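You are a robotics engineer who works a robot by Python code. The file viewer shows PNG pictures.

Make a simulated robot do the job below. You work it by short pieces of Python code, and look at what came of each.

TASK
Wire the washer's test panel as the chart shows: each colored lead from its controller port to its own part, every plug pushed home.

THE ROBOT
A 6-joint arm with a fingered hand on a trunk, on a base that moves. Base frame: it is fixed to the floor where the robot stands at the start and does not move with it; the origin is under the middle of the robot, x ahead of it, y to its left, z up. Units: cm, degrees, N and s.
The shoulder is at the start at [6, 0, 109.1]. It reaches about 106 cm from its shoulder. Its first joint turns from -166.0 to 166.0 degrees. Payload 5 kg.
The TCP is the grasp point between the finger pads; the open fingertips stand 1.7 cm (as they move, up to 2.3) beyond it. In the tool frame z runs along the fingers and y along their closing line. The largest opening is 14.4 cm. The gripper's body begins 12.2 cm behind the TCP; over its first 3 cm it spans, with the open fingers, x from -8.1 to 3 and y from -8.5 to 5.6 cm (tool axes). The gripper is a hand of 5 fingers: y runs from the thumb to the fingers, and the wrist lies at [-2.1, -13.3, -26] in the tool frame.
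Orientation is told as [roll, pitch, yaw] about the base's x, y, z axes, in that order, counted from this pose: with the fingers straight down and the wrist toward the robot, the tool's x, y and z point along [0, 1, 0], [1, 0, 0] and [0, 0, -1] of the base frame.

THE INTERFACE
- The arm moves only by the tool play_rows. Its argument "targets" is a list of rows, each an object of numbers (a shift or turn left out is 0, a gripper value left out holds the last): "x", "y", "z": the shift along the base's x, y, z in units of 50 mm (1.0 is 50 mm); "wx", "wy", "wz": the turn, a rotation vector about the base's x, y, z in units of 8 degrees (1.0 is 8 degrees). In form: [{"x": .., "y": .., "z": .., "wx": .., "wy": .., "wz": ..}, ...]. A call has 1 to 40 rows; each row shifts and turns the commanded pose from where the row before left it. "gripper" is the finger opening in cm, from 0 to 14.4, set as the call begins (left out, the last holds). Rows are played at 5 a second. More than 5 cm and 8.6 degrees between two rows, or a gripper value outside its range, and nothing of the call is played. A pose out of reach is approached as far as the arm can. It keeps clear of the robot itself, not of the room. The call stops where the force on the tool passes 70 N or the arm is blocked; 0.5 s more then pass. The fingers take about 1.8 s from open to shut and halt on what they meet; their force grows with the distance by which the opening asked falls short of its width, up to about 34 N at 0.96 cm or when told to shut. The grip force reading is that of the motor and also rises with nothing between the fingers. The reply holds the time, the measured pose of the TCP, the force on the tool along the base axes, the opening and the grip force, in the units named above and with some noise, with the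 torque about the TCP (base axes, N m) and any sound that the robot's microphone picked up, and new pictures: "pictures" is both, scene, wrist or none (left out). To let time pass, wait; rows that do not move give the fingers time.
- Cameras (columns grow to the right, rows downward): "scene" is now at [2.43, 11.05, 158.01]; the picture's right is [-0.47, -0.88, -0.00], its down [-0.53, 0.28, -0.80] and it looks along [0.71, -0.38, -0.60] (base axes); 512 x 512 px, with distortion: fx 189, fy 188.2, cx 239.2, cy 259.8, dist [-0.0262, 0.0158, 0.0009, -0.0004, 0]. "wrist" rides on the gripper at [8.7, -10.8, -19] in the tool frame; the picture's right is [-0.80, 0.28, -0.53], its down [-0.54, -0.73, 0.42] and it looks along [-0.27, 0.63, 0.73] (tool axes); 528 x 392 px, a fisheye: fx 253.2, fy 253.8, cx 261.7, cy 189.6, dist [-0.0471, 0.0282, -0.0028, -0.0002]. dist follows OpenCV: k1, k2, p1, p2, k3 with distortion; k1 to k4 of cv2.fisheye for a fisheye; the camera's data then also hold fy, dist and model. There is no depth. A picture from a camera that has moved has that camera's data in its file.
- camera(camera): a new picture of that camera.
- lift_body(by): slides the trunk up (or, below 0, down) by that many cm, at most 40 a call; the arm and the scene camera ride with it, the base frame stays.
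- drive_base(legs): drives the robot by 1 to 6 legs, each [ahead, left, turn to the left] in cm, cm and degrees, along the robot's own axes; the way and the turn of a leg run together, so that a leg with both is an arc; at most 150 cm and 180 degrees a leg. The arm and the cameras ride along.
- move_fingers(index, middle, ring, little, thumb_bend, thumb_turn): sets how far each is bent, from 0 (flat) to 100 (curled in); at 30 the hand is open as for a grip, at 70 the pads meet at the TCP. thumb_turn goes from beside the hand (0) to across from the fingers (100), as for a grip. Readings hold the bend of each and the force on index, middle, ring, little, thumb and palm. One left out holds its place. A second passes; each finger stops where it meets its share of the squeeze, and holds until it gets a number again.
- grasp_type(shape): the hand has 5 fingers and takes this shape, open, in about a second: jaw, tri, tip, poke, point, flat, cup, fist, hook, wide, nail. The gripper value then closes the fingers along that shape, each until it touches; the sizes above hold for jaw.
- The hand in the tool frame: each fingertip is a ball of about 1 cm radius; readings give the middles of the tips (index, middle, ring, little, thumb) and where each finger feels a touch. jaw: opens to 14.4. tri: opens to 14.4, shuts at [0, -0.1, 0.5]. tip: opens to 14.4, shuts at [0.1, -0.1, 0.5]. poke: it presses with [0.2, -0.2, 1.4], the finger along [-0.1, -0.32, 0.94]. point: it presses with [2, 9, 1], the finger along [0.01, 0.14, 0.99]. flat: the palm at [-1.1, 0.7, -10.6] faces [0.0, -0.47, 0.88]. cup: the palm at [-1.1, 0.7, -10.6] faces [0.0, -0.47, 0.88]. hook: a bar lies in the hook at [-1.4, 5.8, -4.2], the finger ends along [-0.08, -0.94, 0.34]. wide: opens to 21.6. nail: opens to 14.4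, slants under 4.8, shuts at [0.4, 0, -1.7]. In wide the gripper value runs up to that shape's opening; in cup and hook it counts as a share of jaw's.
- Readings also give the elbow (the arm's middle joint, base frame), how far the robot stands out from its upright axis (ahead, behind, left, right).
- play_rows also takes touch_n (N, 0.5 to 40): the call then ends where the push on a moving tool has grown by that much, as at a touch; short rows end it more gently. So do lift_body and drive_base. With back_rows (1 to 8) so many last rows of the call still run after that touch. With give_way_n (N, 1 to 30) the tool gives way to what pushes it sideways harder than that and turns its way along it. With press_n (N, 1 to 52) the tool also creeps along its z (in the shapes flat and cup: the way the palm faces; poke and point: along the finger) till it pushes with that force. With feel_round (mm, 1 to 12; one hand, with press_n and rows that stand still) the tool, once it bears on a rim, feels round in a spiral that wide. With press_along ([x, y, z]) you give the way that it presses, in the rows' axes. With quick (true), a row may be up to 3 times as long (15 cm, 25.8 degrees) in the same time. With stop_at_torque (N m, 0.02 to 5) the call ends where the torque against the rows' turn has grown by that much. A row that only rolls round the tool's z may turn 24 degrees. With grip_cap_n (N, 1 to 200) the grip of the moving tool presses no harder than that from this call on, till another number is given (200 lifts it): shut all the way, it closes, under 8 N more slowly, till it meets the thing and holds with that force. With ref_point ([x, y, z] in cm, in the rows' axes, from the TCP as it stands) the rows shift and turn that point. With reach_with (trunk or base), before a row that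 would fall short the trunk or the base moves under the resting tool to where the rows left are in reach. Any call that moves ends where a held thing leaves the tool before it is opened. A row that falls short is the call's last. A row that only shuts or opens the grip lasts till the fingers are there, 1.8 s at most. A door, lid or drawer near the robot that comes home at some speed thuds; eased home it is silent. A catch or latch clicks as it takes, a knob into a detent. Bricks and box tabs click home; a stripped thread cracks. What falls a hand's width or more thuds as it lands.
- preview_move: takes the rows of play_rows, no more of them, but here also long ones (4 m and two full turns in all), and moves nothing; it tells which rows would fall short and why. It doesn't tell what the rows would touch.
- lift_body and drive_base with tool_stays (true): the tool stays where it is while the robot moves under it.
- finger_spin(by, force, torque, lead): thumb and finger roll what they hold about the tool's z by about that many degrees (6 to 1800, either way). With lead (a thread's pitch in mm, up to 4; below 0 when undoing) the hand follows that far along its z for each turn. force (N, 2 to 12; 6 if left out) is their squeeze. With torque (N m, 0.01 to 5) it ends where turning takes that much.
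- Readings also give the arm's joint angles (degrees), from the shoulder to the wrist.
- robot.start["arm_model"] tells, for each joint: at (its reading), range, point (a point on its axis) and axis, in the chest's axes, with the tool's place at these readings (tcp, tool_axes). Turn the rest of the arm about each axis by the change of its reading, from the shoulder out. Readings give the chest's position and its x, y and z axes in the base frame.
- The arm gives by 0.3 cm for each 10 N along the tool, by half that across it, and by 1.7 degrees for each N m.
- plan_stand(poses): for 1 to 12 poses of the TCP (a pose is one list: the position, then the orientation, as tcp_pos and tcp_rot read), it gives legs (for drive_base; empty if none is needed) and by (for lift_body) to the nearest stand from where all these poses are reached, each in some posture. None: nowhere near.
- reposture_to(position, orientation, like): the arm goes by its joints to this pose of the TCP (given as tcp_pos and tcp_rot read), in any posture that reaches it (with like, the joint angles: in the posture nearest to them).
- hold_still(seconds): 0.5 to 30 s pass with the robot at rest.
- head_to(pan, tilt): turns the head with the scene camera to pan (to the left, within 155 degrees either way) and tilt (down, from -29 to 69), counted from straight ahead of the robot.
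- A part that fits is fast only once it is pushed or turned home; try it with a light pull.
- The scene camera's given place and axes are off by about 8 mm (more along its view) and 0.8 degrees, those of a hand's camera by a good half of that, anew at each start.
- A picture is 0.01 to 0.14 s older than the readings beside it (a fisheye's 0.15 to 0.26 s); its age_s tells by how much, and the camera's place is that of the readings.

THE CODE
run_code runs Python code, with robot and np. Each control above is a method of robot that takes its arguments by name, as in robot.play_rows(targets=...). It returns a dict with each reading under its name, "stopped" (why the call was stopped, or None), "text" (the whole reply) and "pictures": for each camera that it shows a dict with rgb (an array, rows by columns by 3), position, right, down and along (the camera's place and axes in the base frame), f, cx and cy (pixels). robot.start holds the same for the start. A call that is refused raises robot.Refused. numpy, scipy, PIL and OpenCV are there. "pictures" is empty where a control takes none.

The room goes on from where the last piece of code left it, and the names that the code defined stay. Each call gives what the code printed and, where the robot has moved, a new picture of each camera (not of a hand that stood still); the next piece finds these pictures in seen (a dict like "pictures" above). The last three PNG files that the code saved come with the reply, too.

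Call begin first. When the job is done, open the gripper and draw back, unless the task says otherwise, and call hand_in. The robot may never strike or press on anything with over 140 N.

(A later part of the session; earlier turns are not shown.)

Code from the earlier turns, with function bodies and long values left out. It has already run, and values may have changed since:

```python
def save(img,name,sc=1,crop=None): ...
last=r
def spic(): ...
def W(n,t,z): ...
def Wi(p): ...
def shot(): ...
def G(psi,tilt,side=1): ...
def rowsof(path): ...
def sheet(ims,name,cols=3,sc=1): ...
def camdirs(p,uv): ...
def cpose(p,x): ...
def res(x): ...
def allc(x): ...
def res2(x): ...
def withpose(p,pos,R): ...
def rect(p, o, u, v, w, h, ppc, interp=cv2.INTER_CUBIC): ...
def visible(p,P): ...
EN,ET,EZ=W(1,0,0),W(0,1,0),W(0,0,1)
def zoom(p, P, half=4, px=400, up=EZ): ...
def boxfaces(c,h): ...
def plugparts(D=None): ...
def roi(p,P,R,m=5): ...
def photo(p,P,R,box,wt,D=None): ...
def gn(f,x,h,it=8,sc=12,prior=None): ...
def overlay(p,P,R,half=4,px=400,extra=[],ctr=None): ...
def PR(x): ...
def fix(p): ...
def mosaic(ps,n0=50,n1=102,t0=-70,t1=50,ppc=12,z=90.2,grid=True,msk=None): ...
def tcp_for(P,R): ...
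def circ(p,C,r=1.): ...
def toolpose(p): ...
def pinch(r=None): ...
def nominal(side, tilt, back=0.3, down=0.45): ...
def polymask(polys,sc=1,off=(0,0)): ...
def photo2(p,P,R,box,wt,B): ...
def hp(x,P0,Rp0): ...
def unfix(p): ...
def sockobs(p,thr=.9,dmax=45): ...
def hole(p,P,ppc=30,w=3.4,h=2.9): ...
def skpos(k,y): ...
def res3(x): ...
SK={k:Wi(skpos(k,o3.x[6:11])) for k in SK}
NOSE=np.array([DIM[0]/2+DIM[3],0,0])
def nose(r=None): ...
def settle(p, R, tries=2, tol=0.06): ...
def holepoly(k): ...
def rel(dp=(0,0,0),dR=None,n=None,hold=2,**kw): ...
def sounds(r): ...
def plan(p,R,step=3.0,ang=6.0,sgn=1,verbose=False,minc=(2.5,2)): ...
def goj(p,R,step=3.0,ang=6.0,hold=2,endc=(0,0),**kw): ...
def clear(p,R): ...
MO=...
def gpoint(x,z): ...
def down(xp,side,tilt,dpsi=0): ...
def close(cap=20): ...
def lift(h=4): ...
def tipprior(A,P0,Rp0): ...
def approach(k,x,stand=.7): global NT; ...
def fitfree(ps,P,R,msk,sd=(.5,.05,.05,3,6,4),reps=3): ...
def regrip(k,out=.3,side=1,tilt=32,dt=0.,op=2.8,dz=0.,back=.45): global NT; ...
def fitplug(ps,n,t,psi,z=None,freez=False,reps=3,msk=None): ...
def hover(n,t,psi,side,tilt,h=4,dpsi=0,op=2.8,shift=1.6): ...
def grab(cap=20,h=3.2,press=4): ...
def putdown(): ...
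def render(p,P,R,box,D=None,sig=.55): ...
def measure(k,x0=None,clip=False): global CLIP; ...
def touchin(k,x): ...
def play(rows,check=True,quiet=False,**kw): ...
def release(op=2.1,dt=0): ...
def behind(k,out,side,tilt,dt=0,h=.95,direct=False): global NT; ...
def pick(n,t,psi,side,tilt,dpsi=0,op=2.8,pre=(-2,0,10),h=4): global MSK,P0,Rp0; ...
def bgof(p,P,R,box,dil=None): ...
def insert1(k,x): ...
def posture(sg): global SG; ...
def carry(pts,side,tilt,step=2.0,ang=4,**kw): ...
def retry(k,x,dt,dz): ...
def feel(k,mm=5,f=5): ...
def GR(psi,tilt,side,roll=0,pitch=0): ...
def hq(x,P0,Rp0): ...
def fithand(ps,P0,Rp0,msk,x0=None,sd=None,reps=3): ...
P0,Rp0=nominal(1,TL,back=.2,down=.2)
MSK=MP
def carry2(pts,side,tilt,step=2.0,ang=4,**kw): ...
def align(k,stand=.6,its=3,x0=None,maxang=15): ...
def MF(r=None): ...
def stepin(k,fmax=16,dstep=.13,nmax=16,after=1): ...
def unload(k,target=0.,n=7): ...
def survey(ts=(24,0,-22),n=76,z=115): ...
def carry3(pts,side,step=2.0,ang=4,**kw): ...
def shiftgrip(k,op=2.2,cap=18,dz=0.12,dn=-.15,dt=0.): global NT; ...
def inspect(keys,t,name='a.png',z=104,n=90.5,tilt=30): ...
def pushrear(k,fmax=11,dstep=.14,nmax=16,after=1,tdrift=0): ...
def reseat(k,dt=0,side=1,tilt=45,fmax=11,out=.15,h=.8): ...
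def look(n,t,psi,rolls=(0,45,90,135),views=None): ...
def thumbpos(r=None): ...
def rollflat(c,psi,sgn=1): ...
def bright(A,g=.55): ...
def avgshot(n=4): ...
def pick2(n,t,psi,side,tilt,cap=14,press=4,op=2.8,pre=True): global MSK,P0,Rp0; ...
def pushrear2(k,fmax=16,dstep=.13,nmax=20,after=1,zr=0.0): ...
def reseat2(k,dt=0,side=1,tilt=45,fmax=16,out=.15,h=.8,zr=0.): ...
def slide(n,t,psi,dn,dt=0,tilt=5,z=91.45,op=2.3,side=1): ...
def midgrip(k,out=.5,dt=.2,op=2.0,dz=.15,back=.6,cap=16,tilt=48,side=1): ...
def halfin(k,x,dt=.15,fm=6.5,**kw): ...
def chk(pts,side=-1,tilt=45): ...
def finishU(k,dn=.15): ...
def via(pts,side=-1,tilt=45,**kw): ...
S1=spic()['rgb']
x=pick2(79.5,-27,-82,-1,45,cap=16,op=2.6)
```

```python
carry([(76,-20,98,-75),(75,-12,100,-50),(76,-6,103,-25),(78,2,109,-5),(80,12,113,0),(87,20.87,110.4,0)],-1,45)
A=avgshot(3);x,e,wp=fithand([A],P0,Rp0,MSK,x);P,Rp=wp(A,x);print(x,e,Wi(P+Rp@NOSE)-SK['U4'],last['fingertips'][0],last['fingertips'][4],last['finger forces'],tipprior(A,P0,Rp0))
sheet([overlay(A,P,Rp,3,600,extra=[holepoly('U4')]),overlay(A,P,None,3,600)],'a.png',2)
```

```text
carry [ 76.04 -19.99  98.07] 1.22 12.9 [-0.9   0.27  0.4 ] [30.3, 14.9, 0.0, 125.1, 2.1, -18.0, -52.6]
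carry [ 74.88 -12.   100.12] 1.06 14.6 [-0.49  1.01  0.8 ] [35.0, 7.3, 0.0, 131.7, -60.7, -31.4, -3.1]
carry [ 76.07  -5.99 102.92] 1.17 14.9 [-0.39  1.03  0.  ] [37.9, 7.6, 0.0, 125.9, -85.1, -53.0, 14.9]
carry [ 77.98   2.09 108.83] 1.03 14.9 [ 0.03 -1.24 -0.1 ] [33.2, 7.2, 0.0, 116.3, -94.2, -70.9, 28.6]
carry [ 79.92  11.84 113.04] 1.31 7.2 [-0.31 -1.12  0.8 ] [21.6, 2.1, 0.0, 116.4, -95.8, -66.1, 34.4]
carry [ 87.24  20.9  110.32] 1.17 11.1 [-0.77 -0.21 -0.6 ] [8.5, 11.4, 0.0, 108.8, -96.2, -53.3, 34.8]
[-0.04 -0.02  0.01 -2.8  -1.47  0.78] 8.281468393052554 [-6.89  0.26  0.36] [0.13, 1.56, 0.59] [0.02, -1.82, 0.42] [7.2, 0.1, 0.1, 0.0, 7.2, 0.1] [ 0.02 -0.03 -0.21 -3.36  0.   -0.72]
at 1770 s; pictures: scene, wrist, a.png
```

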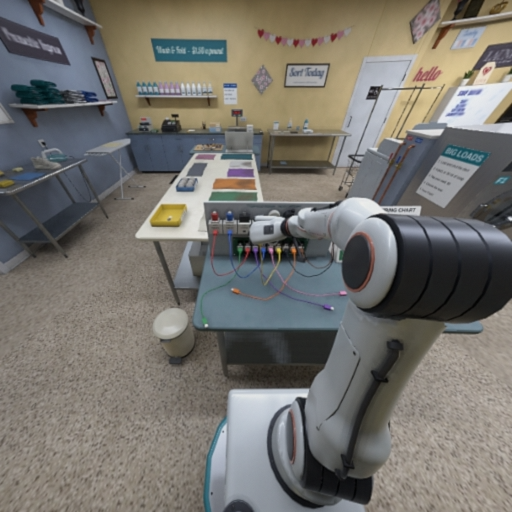

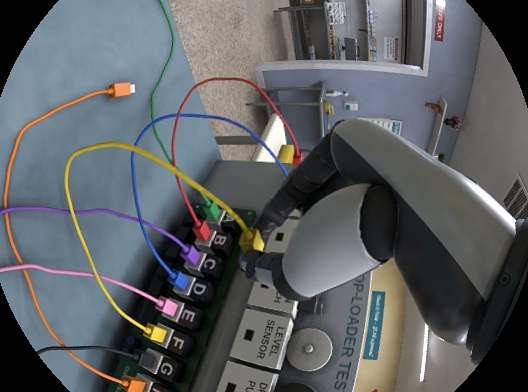

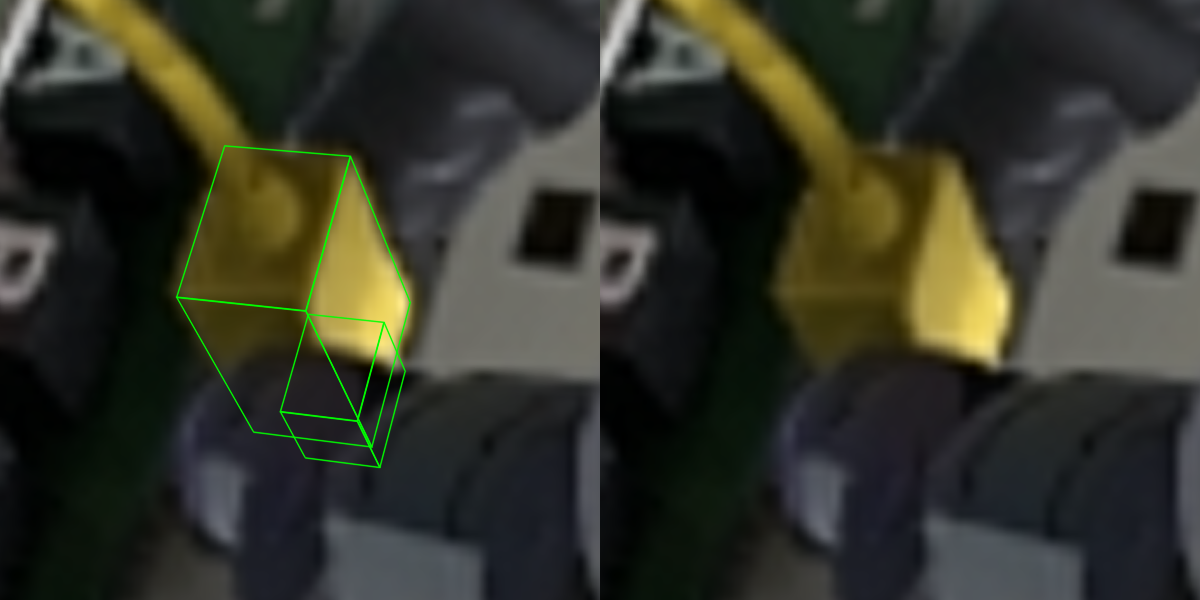

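```python
x,d=insert1('U4',x);print(last['fingertips'][0],last['fingertips'][4],last['finger forces'])
```

```text
clear at home [19.9  0.8]
inhand [-0.03  0.06  0.02 -4.03 -2.28 -2.46] 8.0 nose [-1.25 -0.08  0.13] ang [-1.89 -0.63 -3.23]
inhand [-0.01 -0.01  0.02 -3.79 -2.68 -0.55] 7.4 nose [-0.78 -0.14 -0.11] ang [ 0.44 -0.13  1.83]
inhand [-0.03 -0.01  0.03 -4.32 -2.9  -0.45] 7.5 nose [-0.76  0.04  0.08] ang [-0.1  -0.34  1.87]
touch: kin [0.58 0.03 0.16] vis [0.48 0.09 0.04] [-1.05 -0.03  1.49] inhand [ 0.06  0.06 -0.02 -5.35 -2.34 -0.94] 7.7 F [-0.11 -0.07  0.05] M [0.04 0.01 0.03]
[0.17, 1.65, 0.63] [-0.01, -1.76, 0.29] [6.9, 0.1, 0.1, 0.1, 7.0, 0.0]
at 1779 s; pictures: scene, wrist, a.png
```

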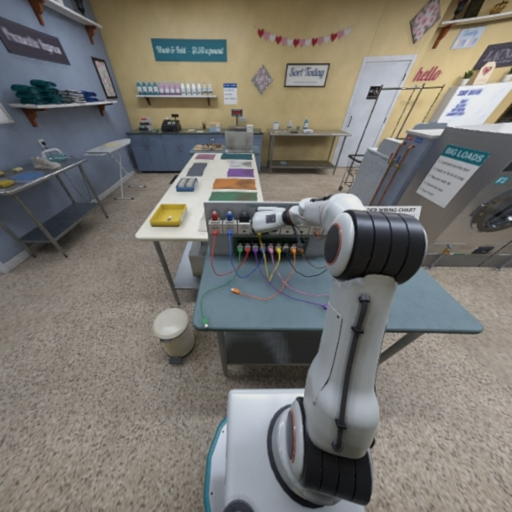

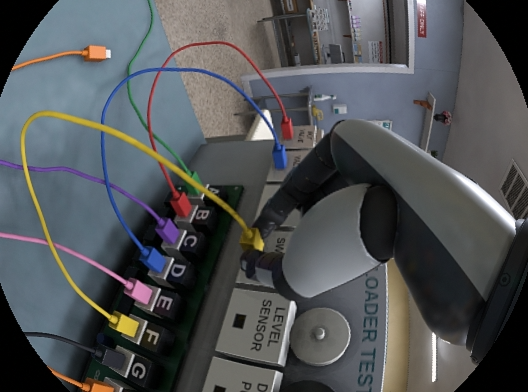

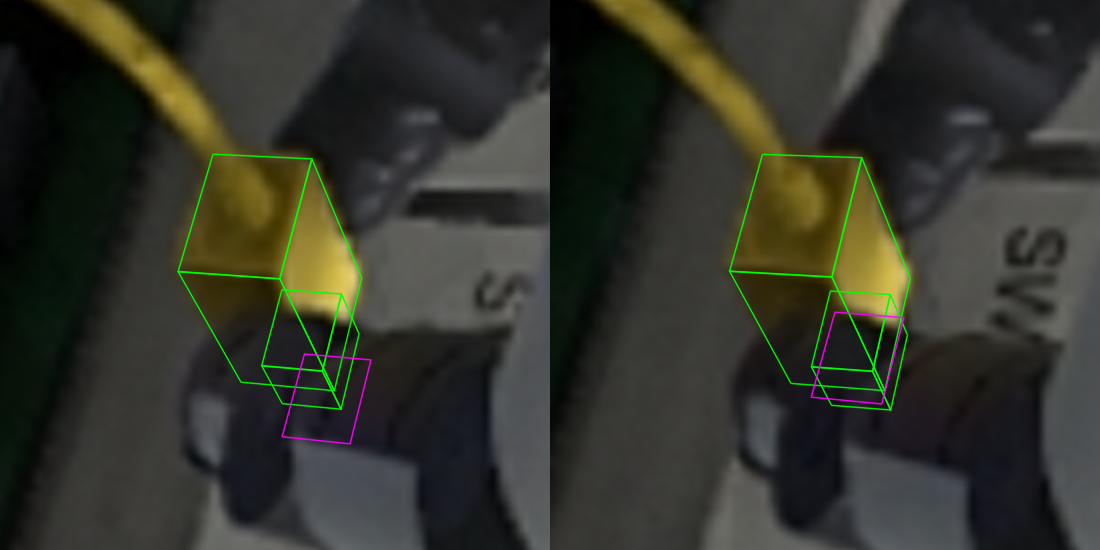

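```python
sn=finishU('U4',dn=-.15)
```

```text
0.59:(-2,0,0|-0.1) 0.62:(-4,0,0|-0.1) 0.77:(-3,-0,-0|-0.1) 0.77:(-4,1,1|-0.1) 0.89:(-6,1,1|-0.1) 1.07:(-7,0,1|-0.1)
snap False tips [0.11, 1.59, 0.68] [0.06, -1.65, 0.39] M [0.   0.02 0.01] w 1.21 16.5
unload [ 0.88 -0.12  0.1 ] [-1.64 -0.56 -0.3 ] []
open 2.7 [0.0, 0.0, 0.0, 0.0, 0.0, 0.0] [-0.29 -0.06 -0.37]
lowered [-1.99 -0.13  0.17] 2.7 [0.0, 0.1, 0.1, 0.1, 0.1, 0.1] [-0.04 -0.28  0.36]
closed [-1.95 -0.17  0.18] 1.51 [12.8, 0.0, 0.1, 0.1, 13.8, 0.0] [0.11, 1.46, 0.48] [-0.01, -1.79, 0.41] [ 0.61 -0.36  0.06]
['heard: snap']
0.85:(-2,-1,-0|-0.1) 0.87:(-3,-0,0|-0.1) 0.85:(-6,-1,-0|0.1) 0.90:(-7,0,0|0.1) 1.16:(-9,1,0|0.1) 1.21:(-10,0,-0|0.1) 1.13:(-12,0,0|0.1) 1.45:(-9,-0,0|0.1)heard: snap 1.51:(-9,0,-0|0.1)
snap True tips [0.2, 1.63, 0.5] [0.28, -1.72, 0.43] M [0.   0.03 0.01] w 1.52 15.8
unload [ 1.4  -0.09  0.2 ] [ 1.62 -0.42 -0.04] []
open 2.36 [0.0, 0.0, 0.0, 0.1, 0.0, 0.0] [ 0.38 -0.03 -0.5 ]
released [ 92.03  20.81 114.66] 2.36 [-0.12  0.35  0.11]
at 1808 s; pictures: scene, wrist, a.png
```

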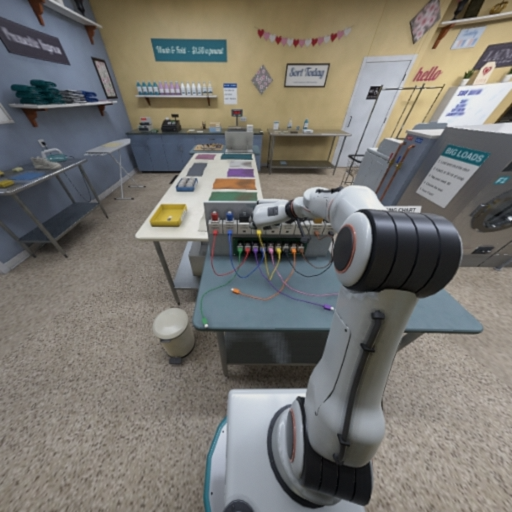

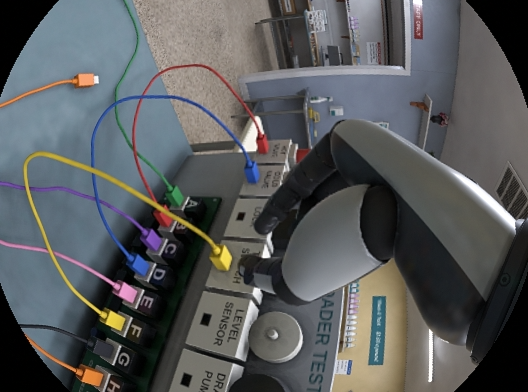

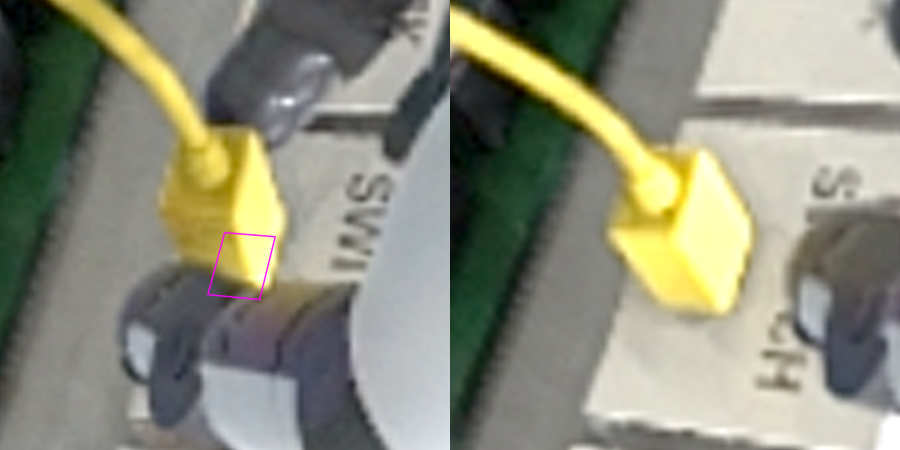

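```python
via([(82,16,117,0),(75,3,114,0),(72,-8,106,-40)],gripper=2.6)
R=G(-85,25,-1);goj(tcp_for(W(70,-24,102),R),R,quiet=True,hold=3)
A=fix(shot());save(mosaic([A],z=90.6,t0=-40,t1=25,ppc=16,msk=MO),'m.png')
S1=spic()['rgb'];save(S1,'s.png',5,crop=(185,190,425,340))
```

```text
at 1817 s; pictures: scene, wrist, m.png, s.png
```

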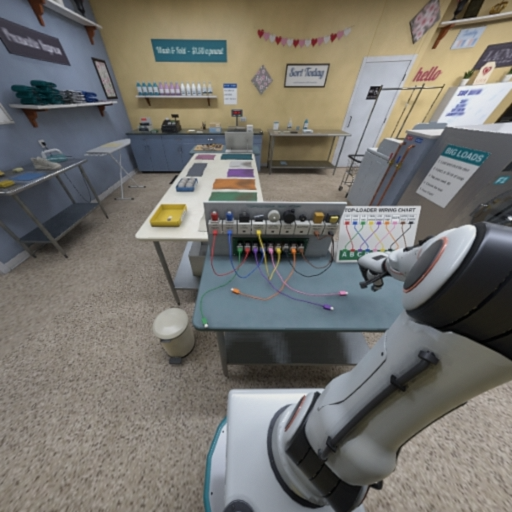

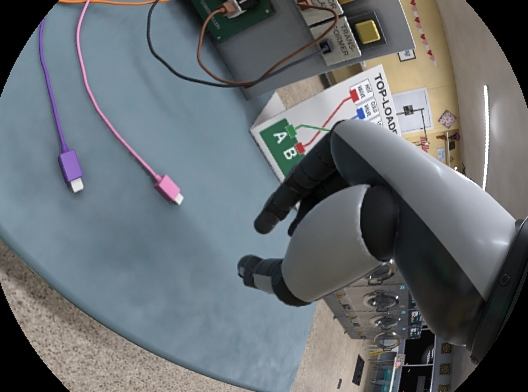

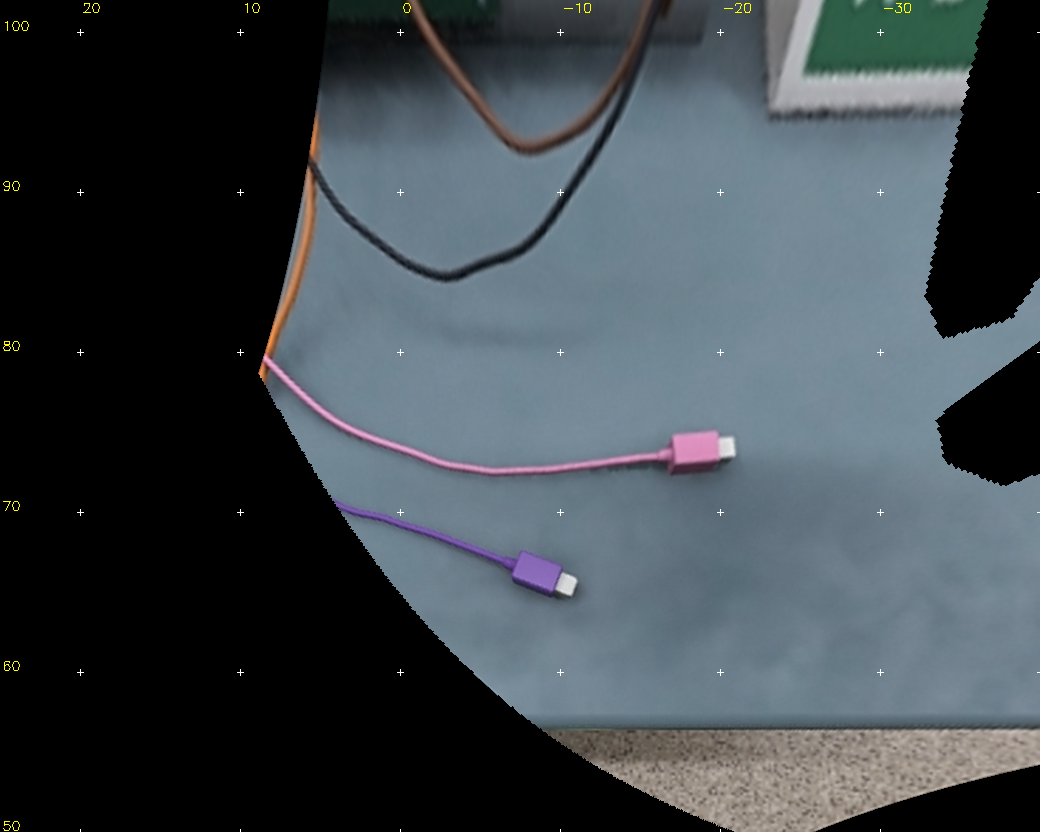

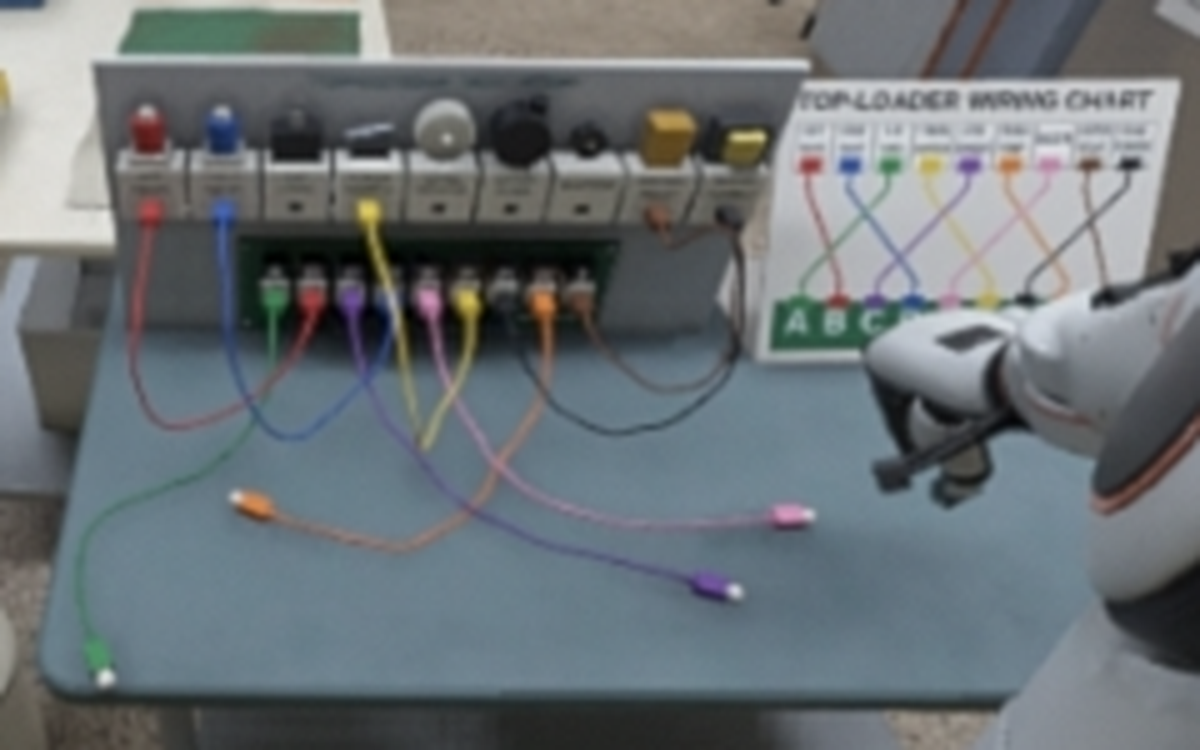

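```python
x=pick2(73.6,-18.2,-84,-1,45,cap=16,op=2.6)
import shutil;shutil.copy('a.png','b.png')
carry([(74,-14,97,-78),(75,-9,100,-45),(78,-4,106,-10),(81,-1,111,0),(87,-.13,110.4,0)],-1,45)
x,d=insert1('U7',x);print(last['fingertips'][0],last['fingertips'][4],last['finger forces'])
```

```text
hyb 0 0 22 clear [11.18 19.46] q1 [ 27.   6.   0. 131.  43. -18. -85.]
plug [ 73.38 -18.12  90.62 -83.83] 9.4 q [26.4, 14.2, 0.0, 132.1, 31.9, -27.0, -68.2]
down [ 73.31 -17.68  91.11] want [ 73.35 -17.83  91.2 ] F [-0.06  0.03  0.3 ] [-0.03, -0.01, -0.02] [0.1, 0.0, 0.0, 0.1, 0.3, 0.0] [-0.03, 2.3, 0.58] [0.03, -2.42, 0.45]
closed [ 73.42 -17.75  91.35] 1.06 [20.6, 0.0, 0.1, 0.0, 16.4, 0.0] [[0.24, 1.32, 0.81], None, None, None, [-0.04, -0.76, 0.45]] [0.9 0.3 5.1]
lifted [ 73.22 -17.68  94.28] 0.99 [8.1, 0.0, 0.0, 0.0, 8.1, 0.0] [[0.05, 0.94, 0.55], None, None, None, [0.04, -0.82, 0.57]] [0.12, 1.79, 0.61] [0.0, -1.65, 0.36] None
inhand [ 0.36  0.15 -0.03 -3.14  2.77  0.8 ] 10.4
carry [ 74.02 -13.74  96.97] 0.96 9.0 [ 0.27 -0.24 -0.2 ] [22.3, 11.1, 0.0, 132.7, 30.0, -23.8, -69.7]
carry [ 75.13  -9.29 100.06] 1.05 16.1 [-0.16  0.58 -0.6 ] [34.1, 6.5, 0.0, 132.5, -65.3, -34.5, -0.2]
carry [ 77.96  -3.9  105.97] 1.03 15.3 [ 0.66  0.6  -1.  ] [38.3, 11.5, 0.0, 115.6, -92.9, -68.2, 23.8]
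carry [ 80.9   -1.11 110.98] 1.1 11.2 [-0.51 -0.04 -0.8 ] [35.4, 14.5, 0.0, 104.0, -95.2, -80.6, 33.9]
carry [ 87.1   -0.11 110.31] 1.02 7.8 [ 0.27 -0.24  0.7 ] [30.7, 21.2, 0.0, 95.5, -96.0, -76.1, 35.8]
clear at home [19.9  1.3]
inhand [ 0.39  0.11  0.07 -2.15 -1.3  -0.16] 6.5 nose [-1.36  0.02 -0.2 ] ang [-0.32 -0.8  -0.74]
inhand [ 0.37  0.11  0.08 -2.37 -1.3  -0.17] 5.7 nose [-0.69 -0.11 -0.12] ang [-0.6  -0.89 -0.74]
inhand [ 0.36  0.1   0.08 -2.42 -1.26 -0.18] 5.7 nose [-0.73 -0.11 -0.15] ang [-0.64 -0.8  -0.87]
touch: kin [ 0.39 -0.16  0.14] vis [ 0.43 -0.05  0.09] [-1.18 -1.    0.27] inhand [ 0.49  0.11  0.05 -3.03 -1.47  0.88] 6.0 F [-0.54 -0.19 -0.22] M [ 0.    0.03 -0.03]
[0.17, 1.73, 0.61] [0.0, -1.71, 0.53] [8.6, 0.1, 0.0, 0.1, 8.5, 0.0]
at 1852 s; pictures: scene, wrist, b.png, a.png
```

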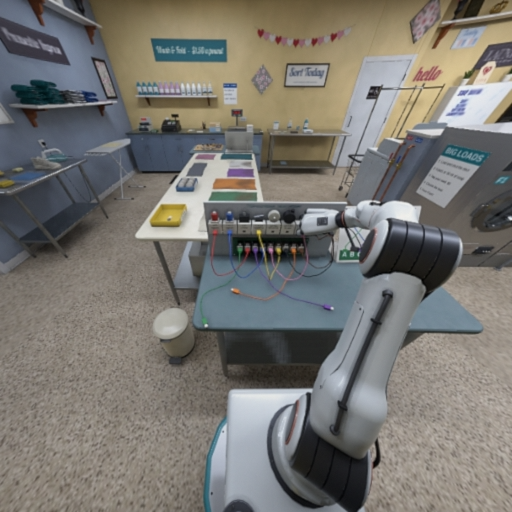

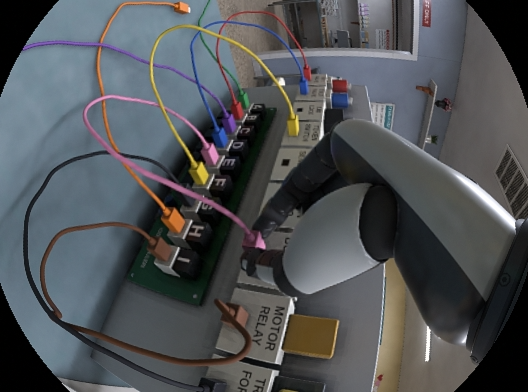

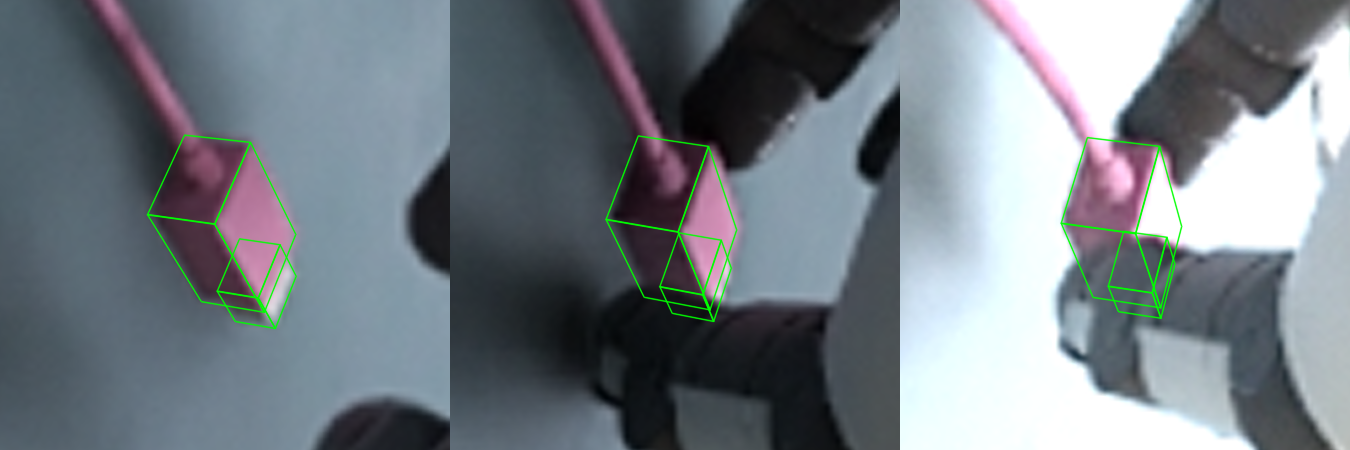

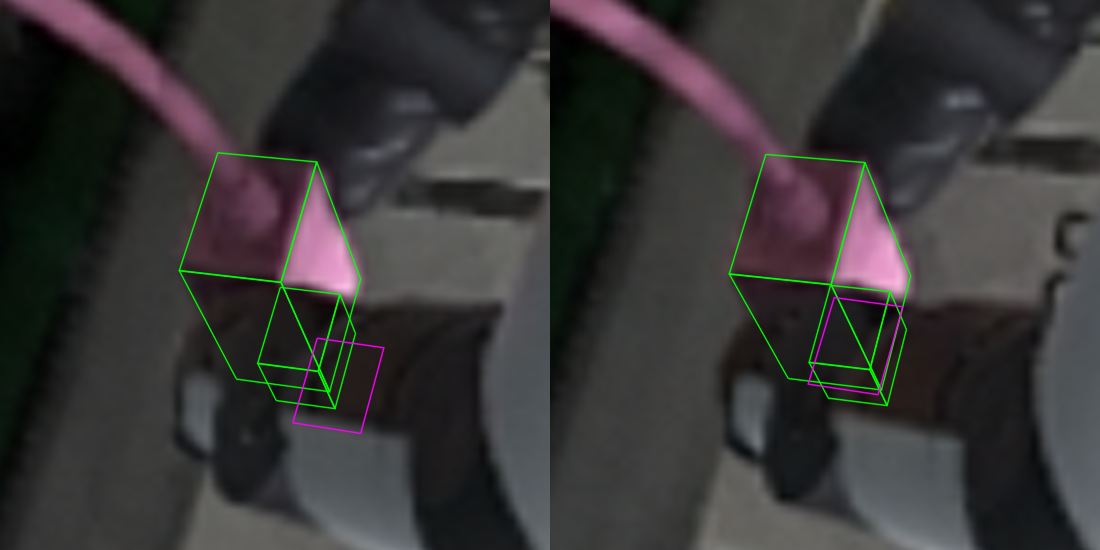

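```python
sn=finishU('U7',dn=.2)
```

```text
0.46:(-3,-0,-0|-0.1) 0.57:(-3,-1,1|-0.2) 0.68:(-3,-0,0|-0.2) 0.69:(-5,0,1|-0.2) 0.75:(-6,1,0|0.1) 0.86:(-7,1,1|0.1)
snap False tips [0.07, 1.7, 0.59] [0.14, -1.63, 0.56] M [-0.04  0.03  0.01] w 1.08 17.6
unload [ 0.76 -0.21  0.16] [-1.53 -0.36 -0.63] []
open 2.79 [0.0, 0.0, 0.0, 0.1, 0.0, 0.0] [-0.48 -0.01  0.  ]
lowered [-2.16 -0.21  0.34] 2.79 [0.0, 0.1, 0.1, 0.1, 0.1, 0.0] [ 0.19 -0.16  0.08]
closed [-2.16 -0.19  0.33] 1.47 [14.0, 0.1, 0.0, 0.0, 13.5, 0.0] [0.14, 1.6, 0.5] [-0.07, -1.82, 0.39] [ 0.16  0.24 -0.01]
['heard: snap']
0.81:(-3,1,-0|-0.2) 0.92:(-5,-0,1|-0.2) 0.96:(-8,0,-0|-0.1) 0.93:(-8,1,0|-0.1) 0.99:(-9,1,1|-0.1) 1.07:(-11,-0,1|0.1) 1.28:(-9,1,1|0.0) 1.36:(-9,-1,0|-0.0)heard: snap 1.51:(-9,0,0|-0.0)
snap True tips [0.16, 1.63, 0.44] [0.12, -1.79, 0.47] M [-0.02  0.04 -0.02] w 1.6 16.2
unload [ 1.39 -0.11  0.28] [ 1.54 -1.03  0.18] []
open 2.5 [0.0, 0.0, 0.0, 0.0, 0.0, 0.0] [ 0.57 -0.29  0.  ]
released [ 91.87  -0.29 114.82] 2.56 [0.11 0.02 0.32]
at 1881 s; pictures: scene, wrist, a.png
```

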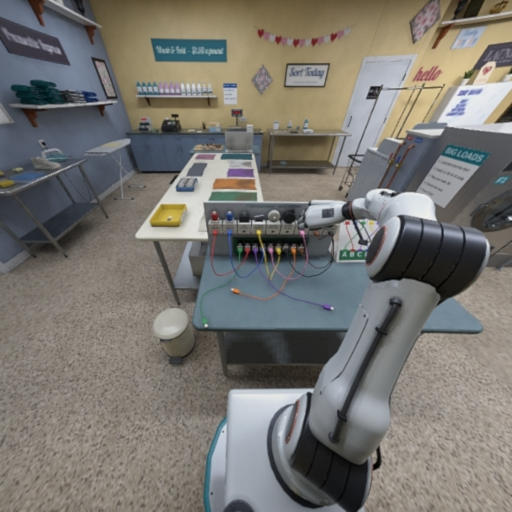

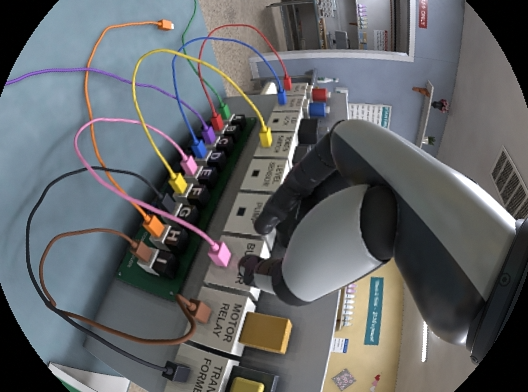

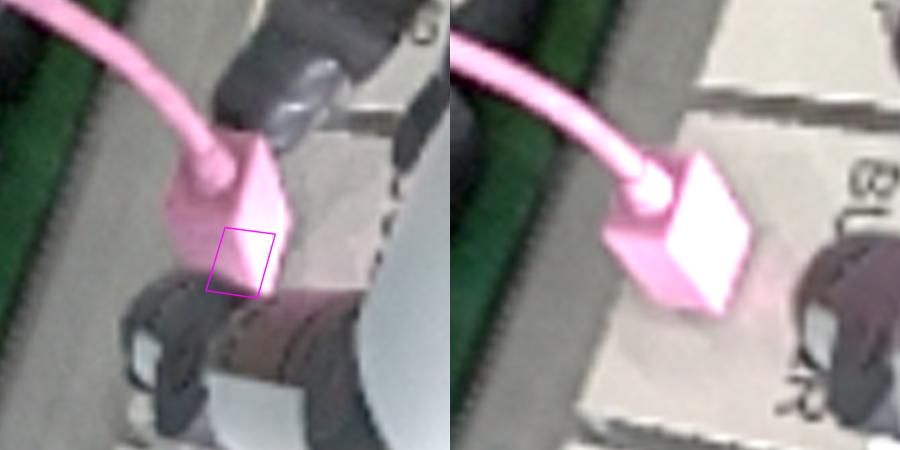

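```python
via([(82,-1,117,0),(73,-3,112,0),(69,-6,103,-45),(66,-8,101,-85)],gripper=2.6)
x=pick2(66.0,-8.4,-110,-1,45,cap=16,op=2.6)
shutil.copy('a.png','b.png')
chk([(68,-5,96,-85),(70,0,98,-55),(72,3,101,-35),(73,7,106,-10),(76,12,112,0),(87,13.87,110.4,0)])
```

```text
joint 18 clear [11.04 21.12] q1 [ 13.  -6.   0. 145.  70. -28. -97.]
plug [  66.13   -8.76   90.62 -110.68] 8.5 q [2.5, 10.8, 0.0, 136.6, 102.3, -54.5, -84.9]
down [66.14 -8.32 91.23] want [66.23 -8.48 91.2 ] F [-0.02  0.01  0.37] [-0.03, 0.0, -0.01] [0.5, 0.0, 0.1, 0.0, 0.0, 0.0] [0.09, 2.25, 0.5] [0.01, -2.51, 0.39]
closed [66.21 -8.46 91.19] 1.76 [16.0, 0.1, 0.0, 0.0, 12.0, 0.0] [[0.19, 1.15, 0.83], None, None, None, [0.04, -0.77, 0.33]] [ 0.79 -0.38  4.54]
lifted [66.28 -8.34 94.26] 2.0 [5.0, 0.1, 0.1, 0.0, 5.0, 0.0] [[0.15, 0.99, 0.53], None, None, None, [0.01, -0.89, 0.28]] [0.28, 1.72, 0.53] [0.02, -1.81, 0.29] None
inhand [-0.14  0.09 -0.   -2.34  3.34  1.51] 8.2
68 -5 96 -85 [  7.   4.   0. 144.  66. -37. -81.] [ 6. 23.]
70 0 98 -55 None [ 8.  23.1]
72 3 101 -35 [ 24.  -5.   0. 144. -65. -34.  -1.] [11. 22.]
73 7 106 -10 [ 29.  -3.   0. 133. -90. -60.  20.] [16.  22.6]
76 12 112 0 [ 24.  -3.   0. 123. -95. -68.  33.] [22.  20.3]
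87 13.87 110.4 0 [ 17.  13.   0. 106. -96. -61.  34.] [20.4  9.3]
at 1905 s; pictures: scene, wrist, a.png, b.png
```

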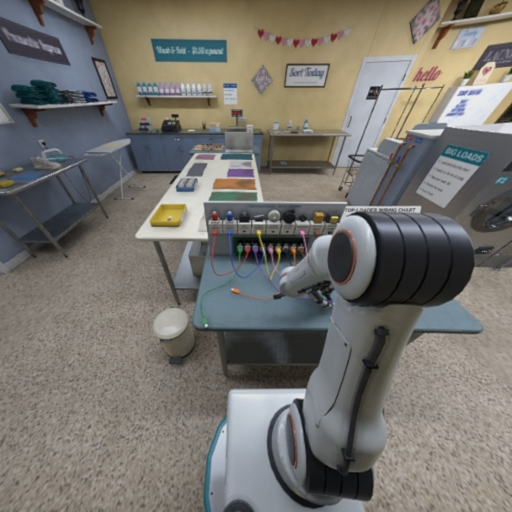

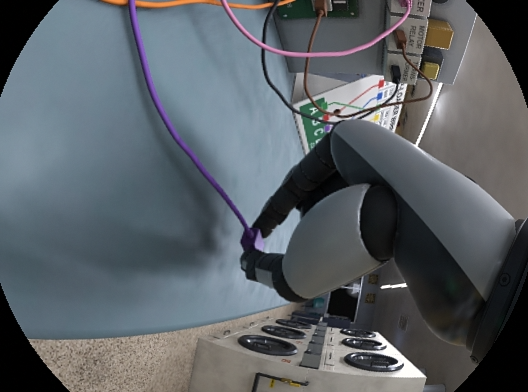

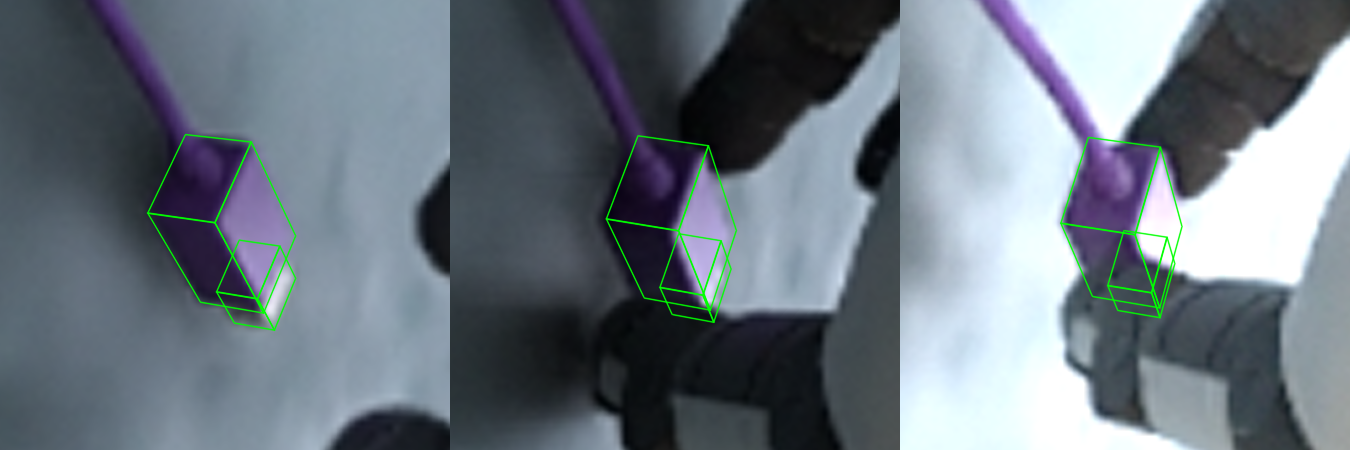

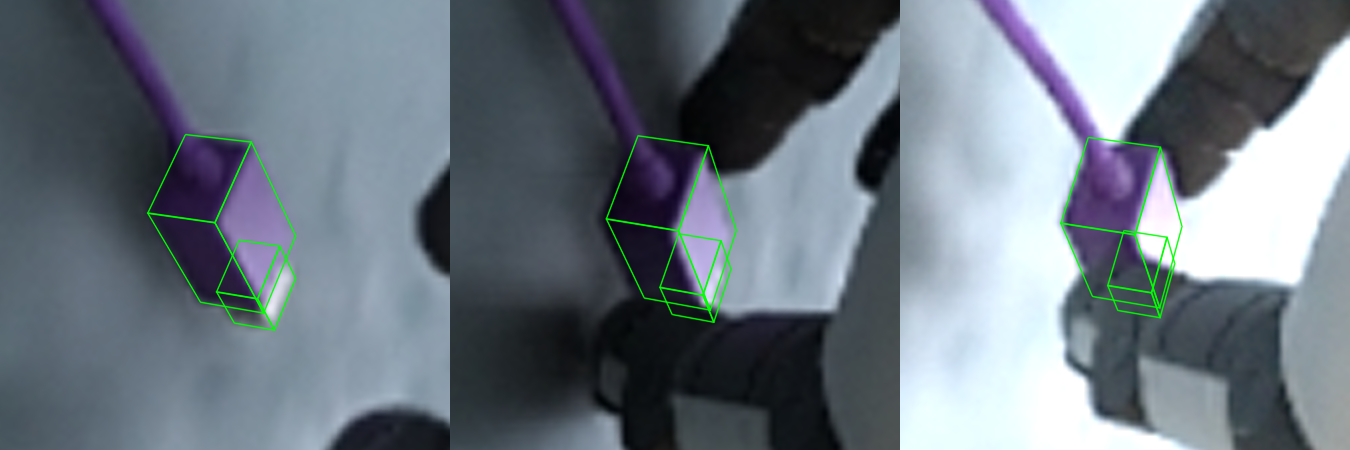

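```python
pp_=[(71,-7,96,-85),(73.5,-5,98,-55),(74,-2,103,-30),(74,5,109,-8),(77,12,113,0),(87,13.87,110.4,0)]
chk(pp_)
carry(pp_[:-1],-1,45)
S1=spic()['rgb'];A=fix(shot())
carry(pp_[-1:],-1,45)
A2=fix(shot());sheet([A['rgb'],A2['rgb']],'b.png',2,1.3)
x,d=insert1('U5',x);print(last['fingertips'][0],last['fingertips'][4],last['finger forces'])
```

```text
71 -7 96 -85 [  9.   8.   0. 139.  63. -35. -82.] [ 6. 20.]
73.5 -5 98 -55 [ 23.   3.   0. 141. -26. -26. -30.] [ 8.  19.6]
74 -2 103 -30 [ 33.   0.   0. 135. -80. -45.  12.] [13.  20.3]
74 5 109 -8 [ 32.  -2.   0. 127. -93. -66.  27.] [19.  21.7]
77 12 113 0 [ 23.  -2.   0. 121. -96. -68.  35.] [23.  19.3]
87 13.87 110.4 0 [ 17.  13.   0. 106. -96. -61.  34.] [20.4  9.3]
carry [70.86 -7.23 96.01] 1.7 12.4 [-0.4  -0.42 -0.6 ] [9.5, 8.3, 0.0, 138.7, 63.8, -35.1, -82.7]
carry [73.43 -4.85 97.96] 1.64 13.9 [0.  0.  0.1] [23.2, 3.1, 0.0, 140.9, -26.4, -25.5, -29.6]
carry [ 73.89  -2.02 102.87] 1.61 12.9 [-0.12 -1.07  0.1 ] [32.7, -0.1, 0.0, 135.1, -79.5, -44.2, 11.1]
carry [ 73.98   4.96 109.05] 1.57 12.5 [ 0.44 -0.09 -0.5 ] [31.9, -2.0, 0.0, 126.6, -93.7, -66.2, 27.3]
carry [ 77.15  12.13 113.  ] 1.41 8.9 [ 0.33  0.3  -0.2 ] [22.9, -1.5, 0.0, 120.2, -95.7, -68.0, 35.2]
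carry [ 87.15  13.7  110.46] 1.55 8.1 [-0.01  0.41  0.7 ] [16.7, 13.3, 0.0, 106.3, -95.8, -61.2, 34.1]
clear at home [19.9  0.7]
inhand [ 0.14  0.09  0.07 -4.01 -4.    0.81] 5.6 nose [-1.32  0.03  0.03] ang [-1.94 -1.93 -0.5 ]
inhand [ 0.08  0.09  0.08 -4.17 -3.54  1.14] 5.3 nose [-0.69  0.1   0.2 ] ang [-2.02 -1.72 -0.15]
inhand [ 0.11  0.1   0.07 -3.59 -3.63  0.76] 5.7 nose [-0.76  0.19  0.09] ang [ 0.6   0.15 -0.49]
touch: kin [ 0.58 -0.1   0.05] vis [ 0.37 -0.11  0.05] [ 1.64  0.01 -1.51] inhand [ 0.09  0.14  0.04 -2.6  -3.94 -0.22] 6.2 F [-0.92  0.31 -0.11] M [ 0.02 -0.01  0.03]
[0.13, 1.72, 0.5] [0.01, -1.66, 0.4] [6.7, 0.1, 0.1, 0.0, 6.1, 0.1]
at 1930 s; pictures: scene, wrist, b.png, a.png
```

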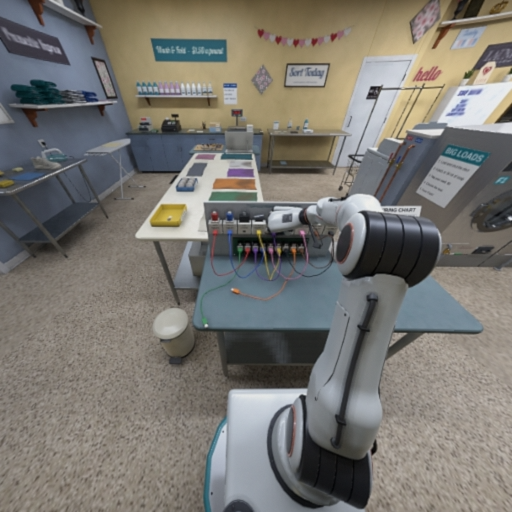

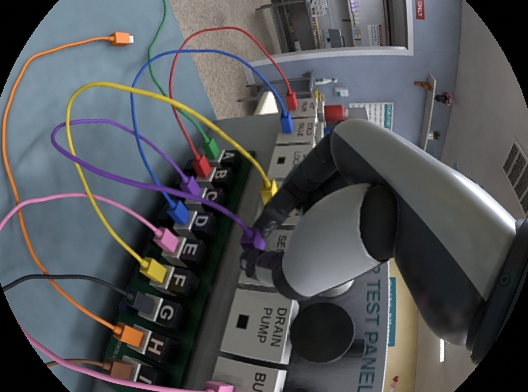

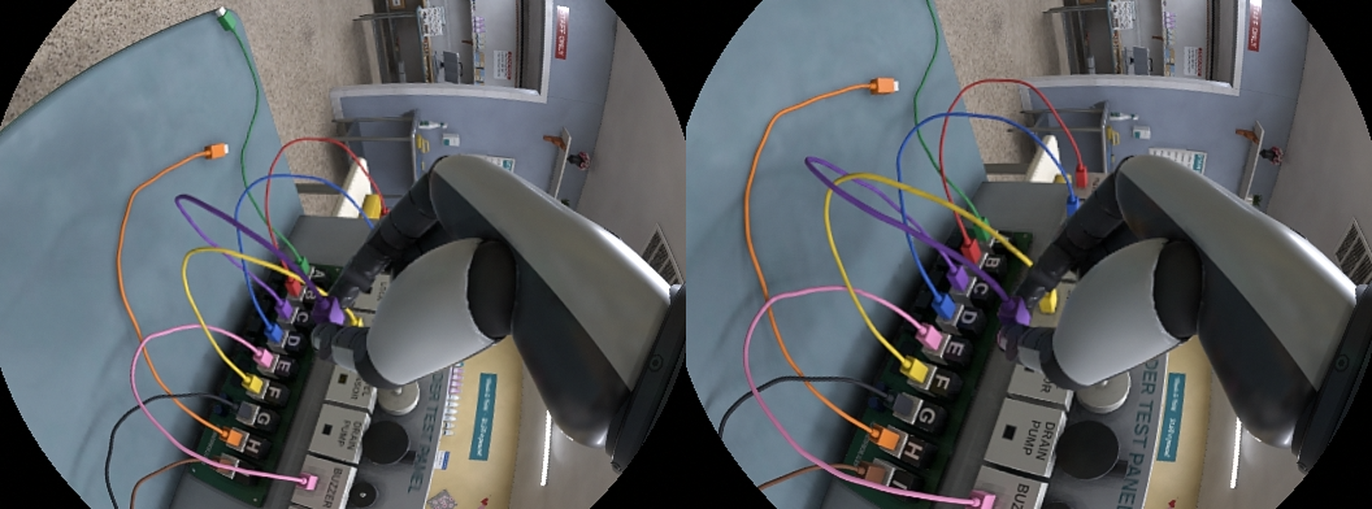

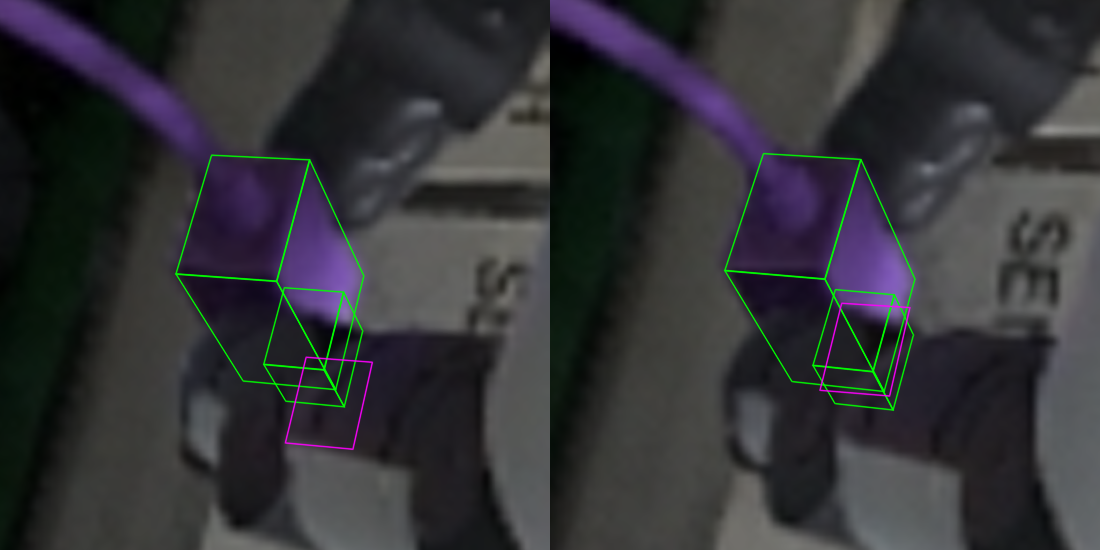

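```python
sn=finishU('U5',dn=-.1)
```

```text
0.59:(-2,0,0|0.0) 0.62:(-3,0,0|0.0) 0.65:(-5,2,1|-0.2) 0.83:(-4,1,1|-0.0) 0.91:(-5,-1,0|-0.0) 0.95:(-6,-0,1|-0.0) 1.06:(-7,-0,0|-0.0)
snap False tips [0.13, 1.72, 0.5] [0.12, -1.62, 0.35] M [-0.05  0.03 -0.02] w 1.63 14.1
unload [0.8  0.02 0.06] [-0.1  -0.41 -0.41] []
open 2.17 [0.1, 0.1, 0.0, 0.1, 0.0, 0.0] [-0.11  0.03 -0.15]
lowered [-2.06 -0.11  0.19] 2.17 [0.0, 0.0, 0.0, 0.1, 0.0, 0.0] [-0.03 -0.19 -0.27]
closed [-2.05 -0.12  0.22] 1.28 [15.1, 0.0, 0.0, 0.0, 15.4, 0.0] [0.08, 1.59, 0.56] [0.0, -1.75, 0.42] [ 0.61 -0.3  -0.1 ]
['heard: snap']
0.91:(3,-0,0|-0.1) 0.93:(-0,-1,0|-0.1) 0.89:(-2,-0,-0|-0.0) 0.92:(-6,0,-0|-0.0) 1.04:(-8,-1,0|-0.0) 1.09:(-10,0,-1|-0.0) 1.22:(-12,1,-0|-0.0) 1.16:(-14,0,-0|0.0) 1.51:(-10,0,0|0.0)heard: snap 1.56:(-12,-1,0|0.0)
snap True tips [0.07, 1.64, 0.44] [0.07, -1.79, 0.37] M [-0.01  0.03  0.02] w 1.26 16.1
unload [ 1.43 -0.12  0.09] [1.47 0.51 0.38] []
open 2.24 [0.1, 0.0, 0.1, 0.1, 0.1, 0.0] [ 0.61 -0.13 -0.34]
released [ 91.74  13.72 114.47] 2.24 [-0.42  0.3   0.21]
at 1961 s; pictures: scene, wrist, a.png
```

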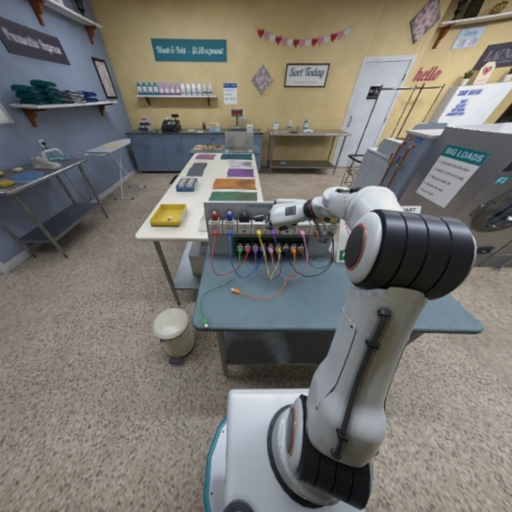

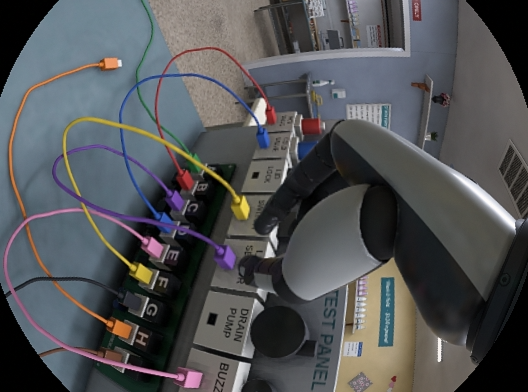

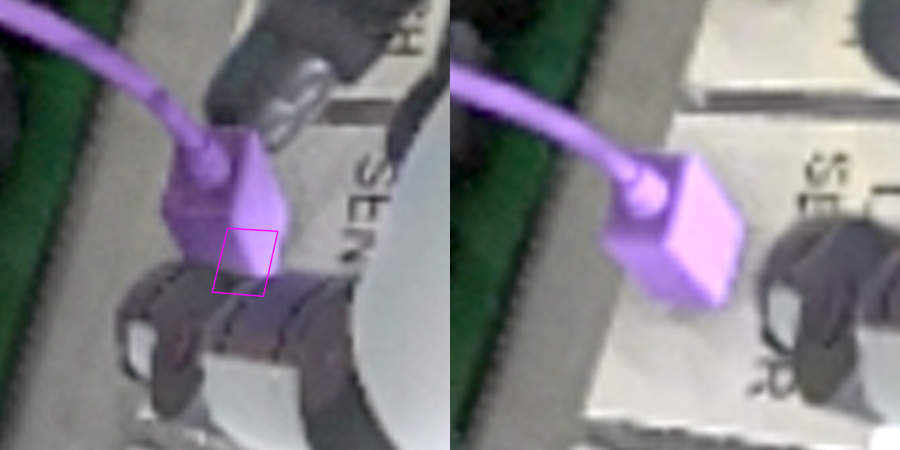

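```python
via([(82,12,118,0)],gripper=2.6)
posture(1)
ps_s=survey((-5,28),n=70,z=116)
save(mosaic(ps_s[1:],z=90.4,t0=5,t1=55,ppc=16),'m.png')
sheet([p['rgb'] for p in ps_s],'b.png',2,1.4)
```

```text
t 1969.2 pos [66.33, -15.41, 116.11] rot [-0.2, -0.1, -15.7] F [0.4, -0.4, -0.6] M [0.02, 0.03, 0.0] w 2.39 gf 0.0 ff [0.0, 0.0, 0.0, 0.1, 0.0, 0.0] q [23.0, -15.3, 0.0, 120.8, 7.4, 47.8, -45.7]
at 1975 s; pictures: scene, wrist, m.png, b.png
```

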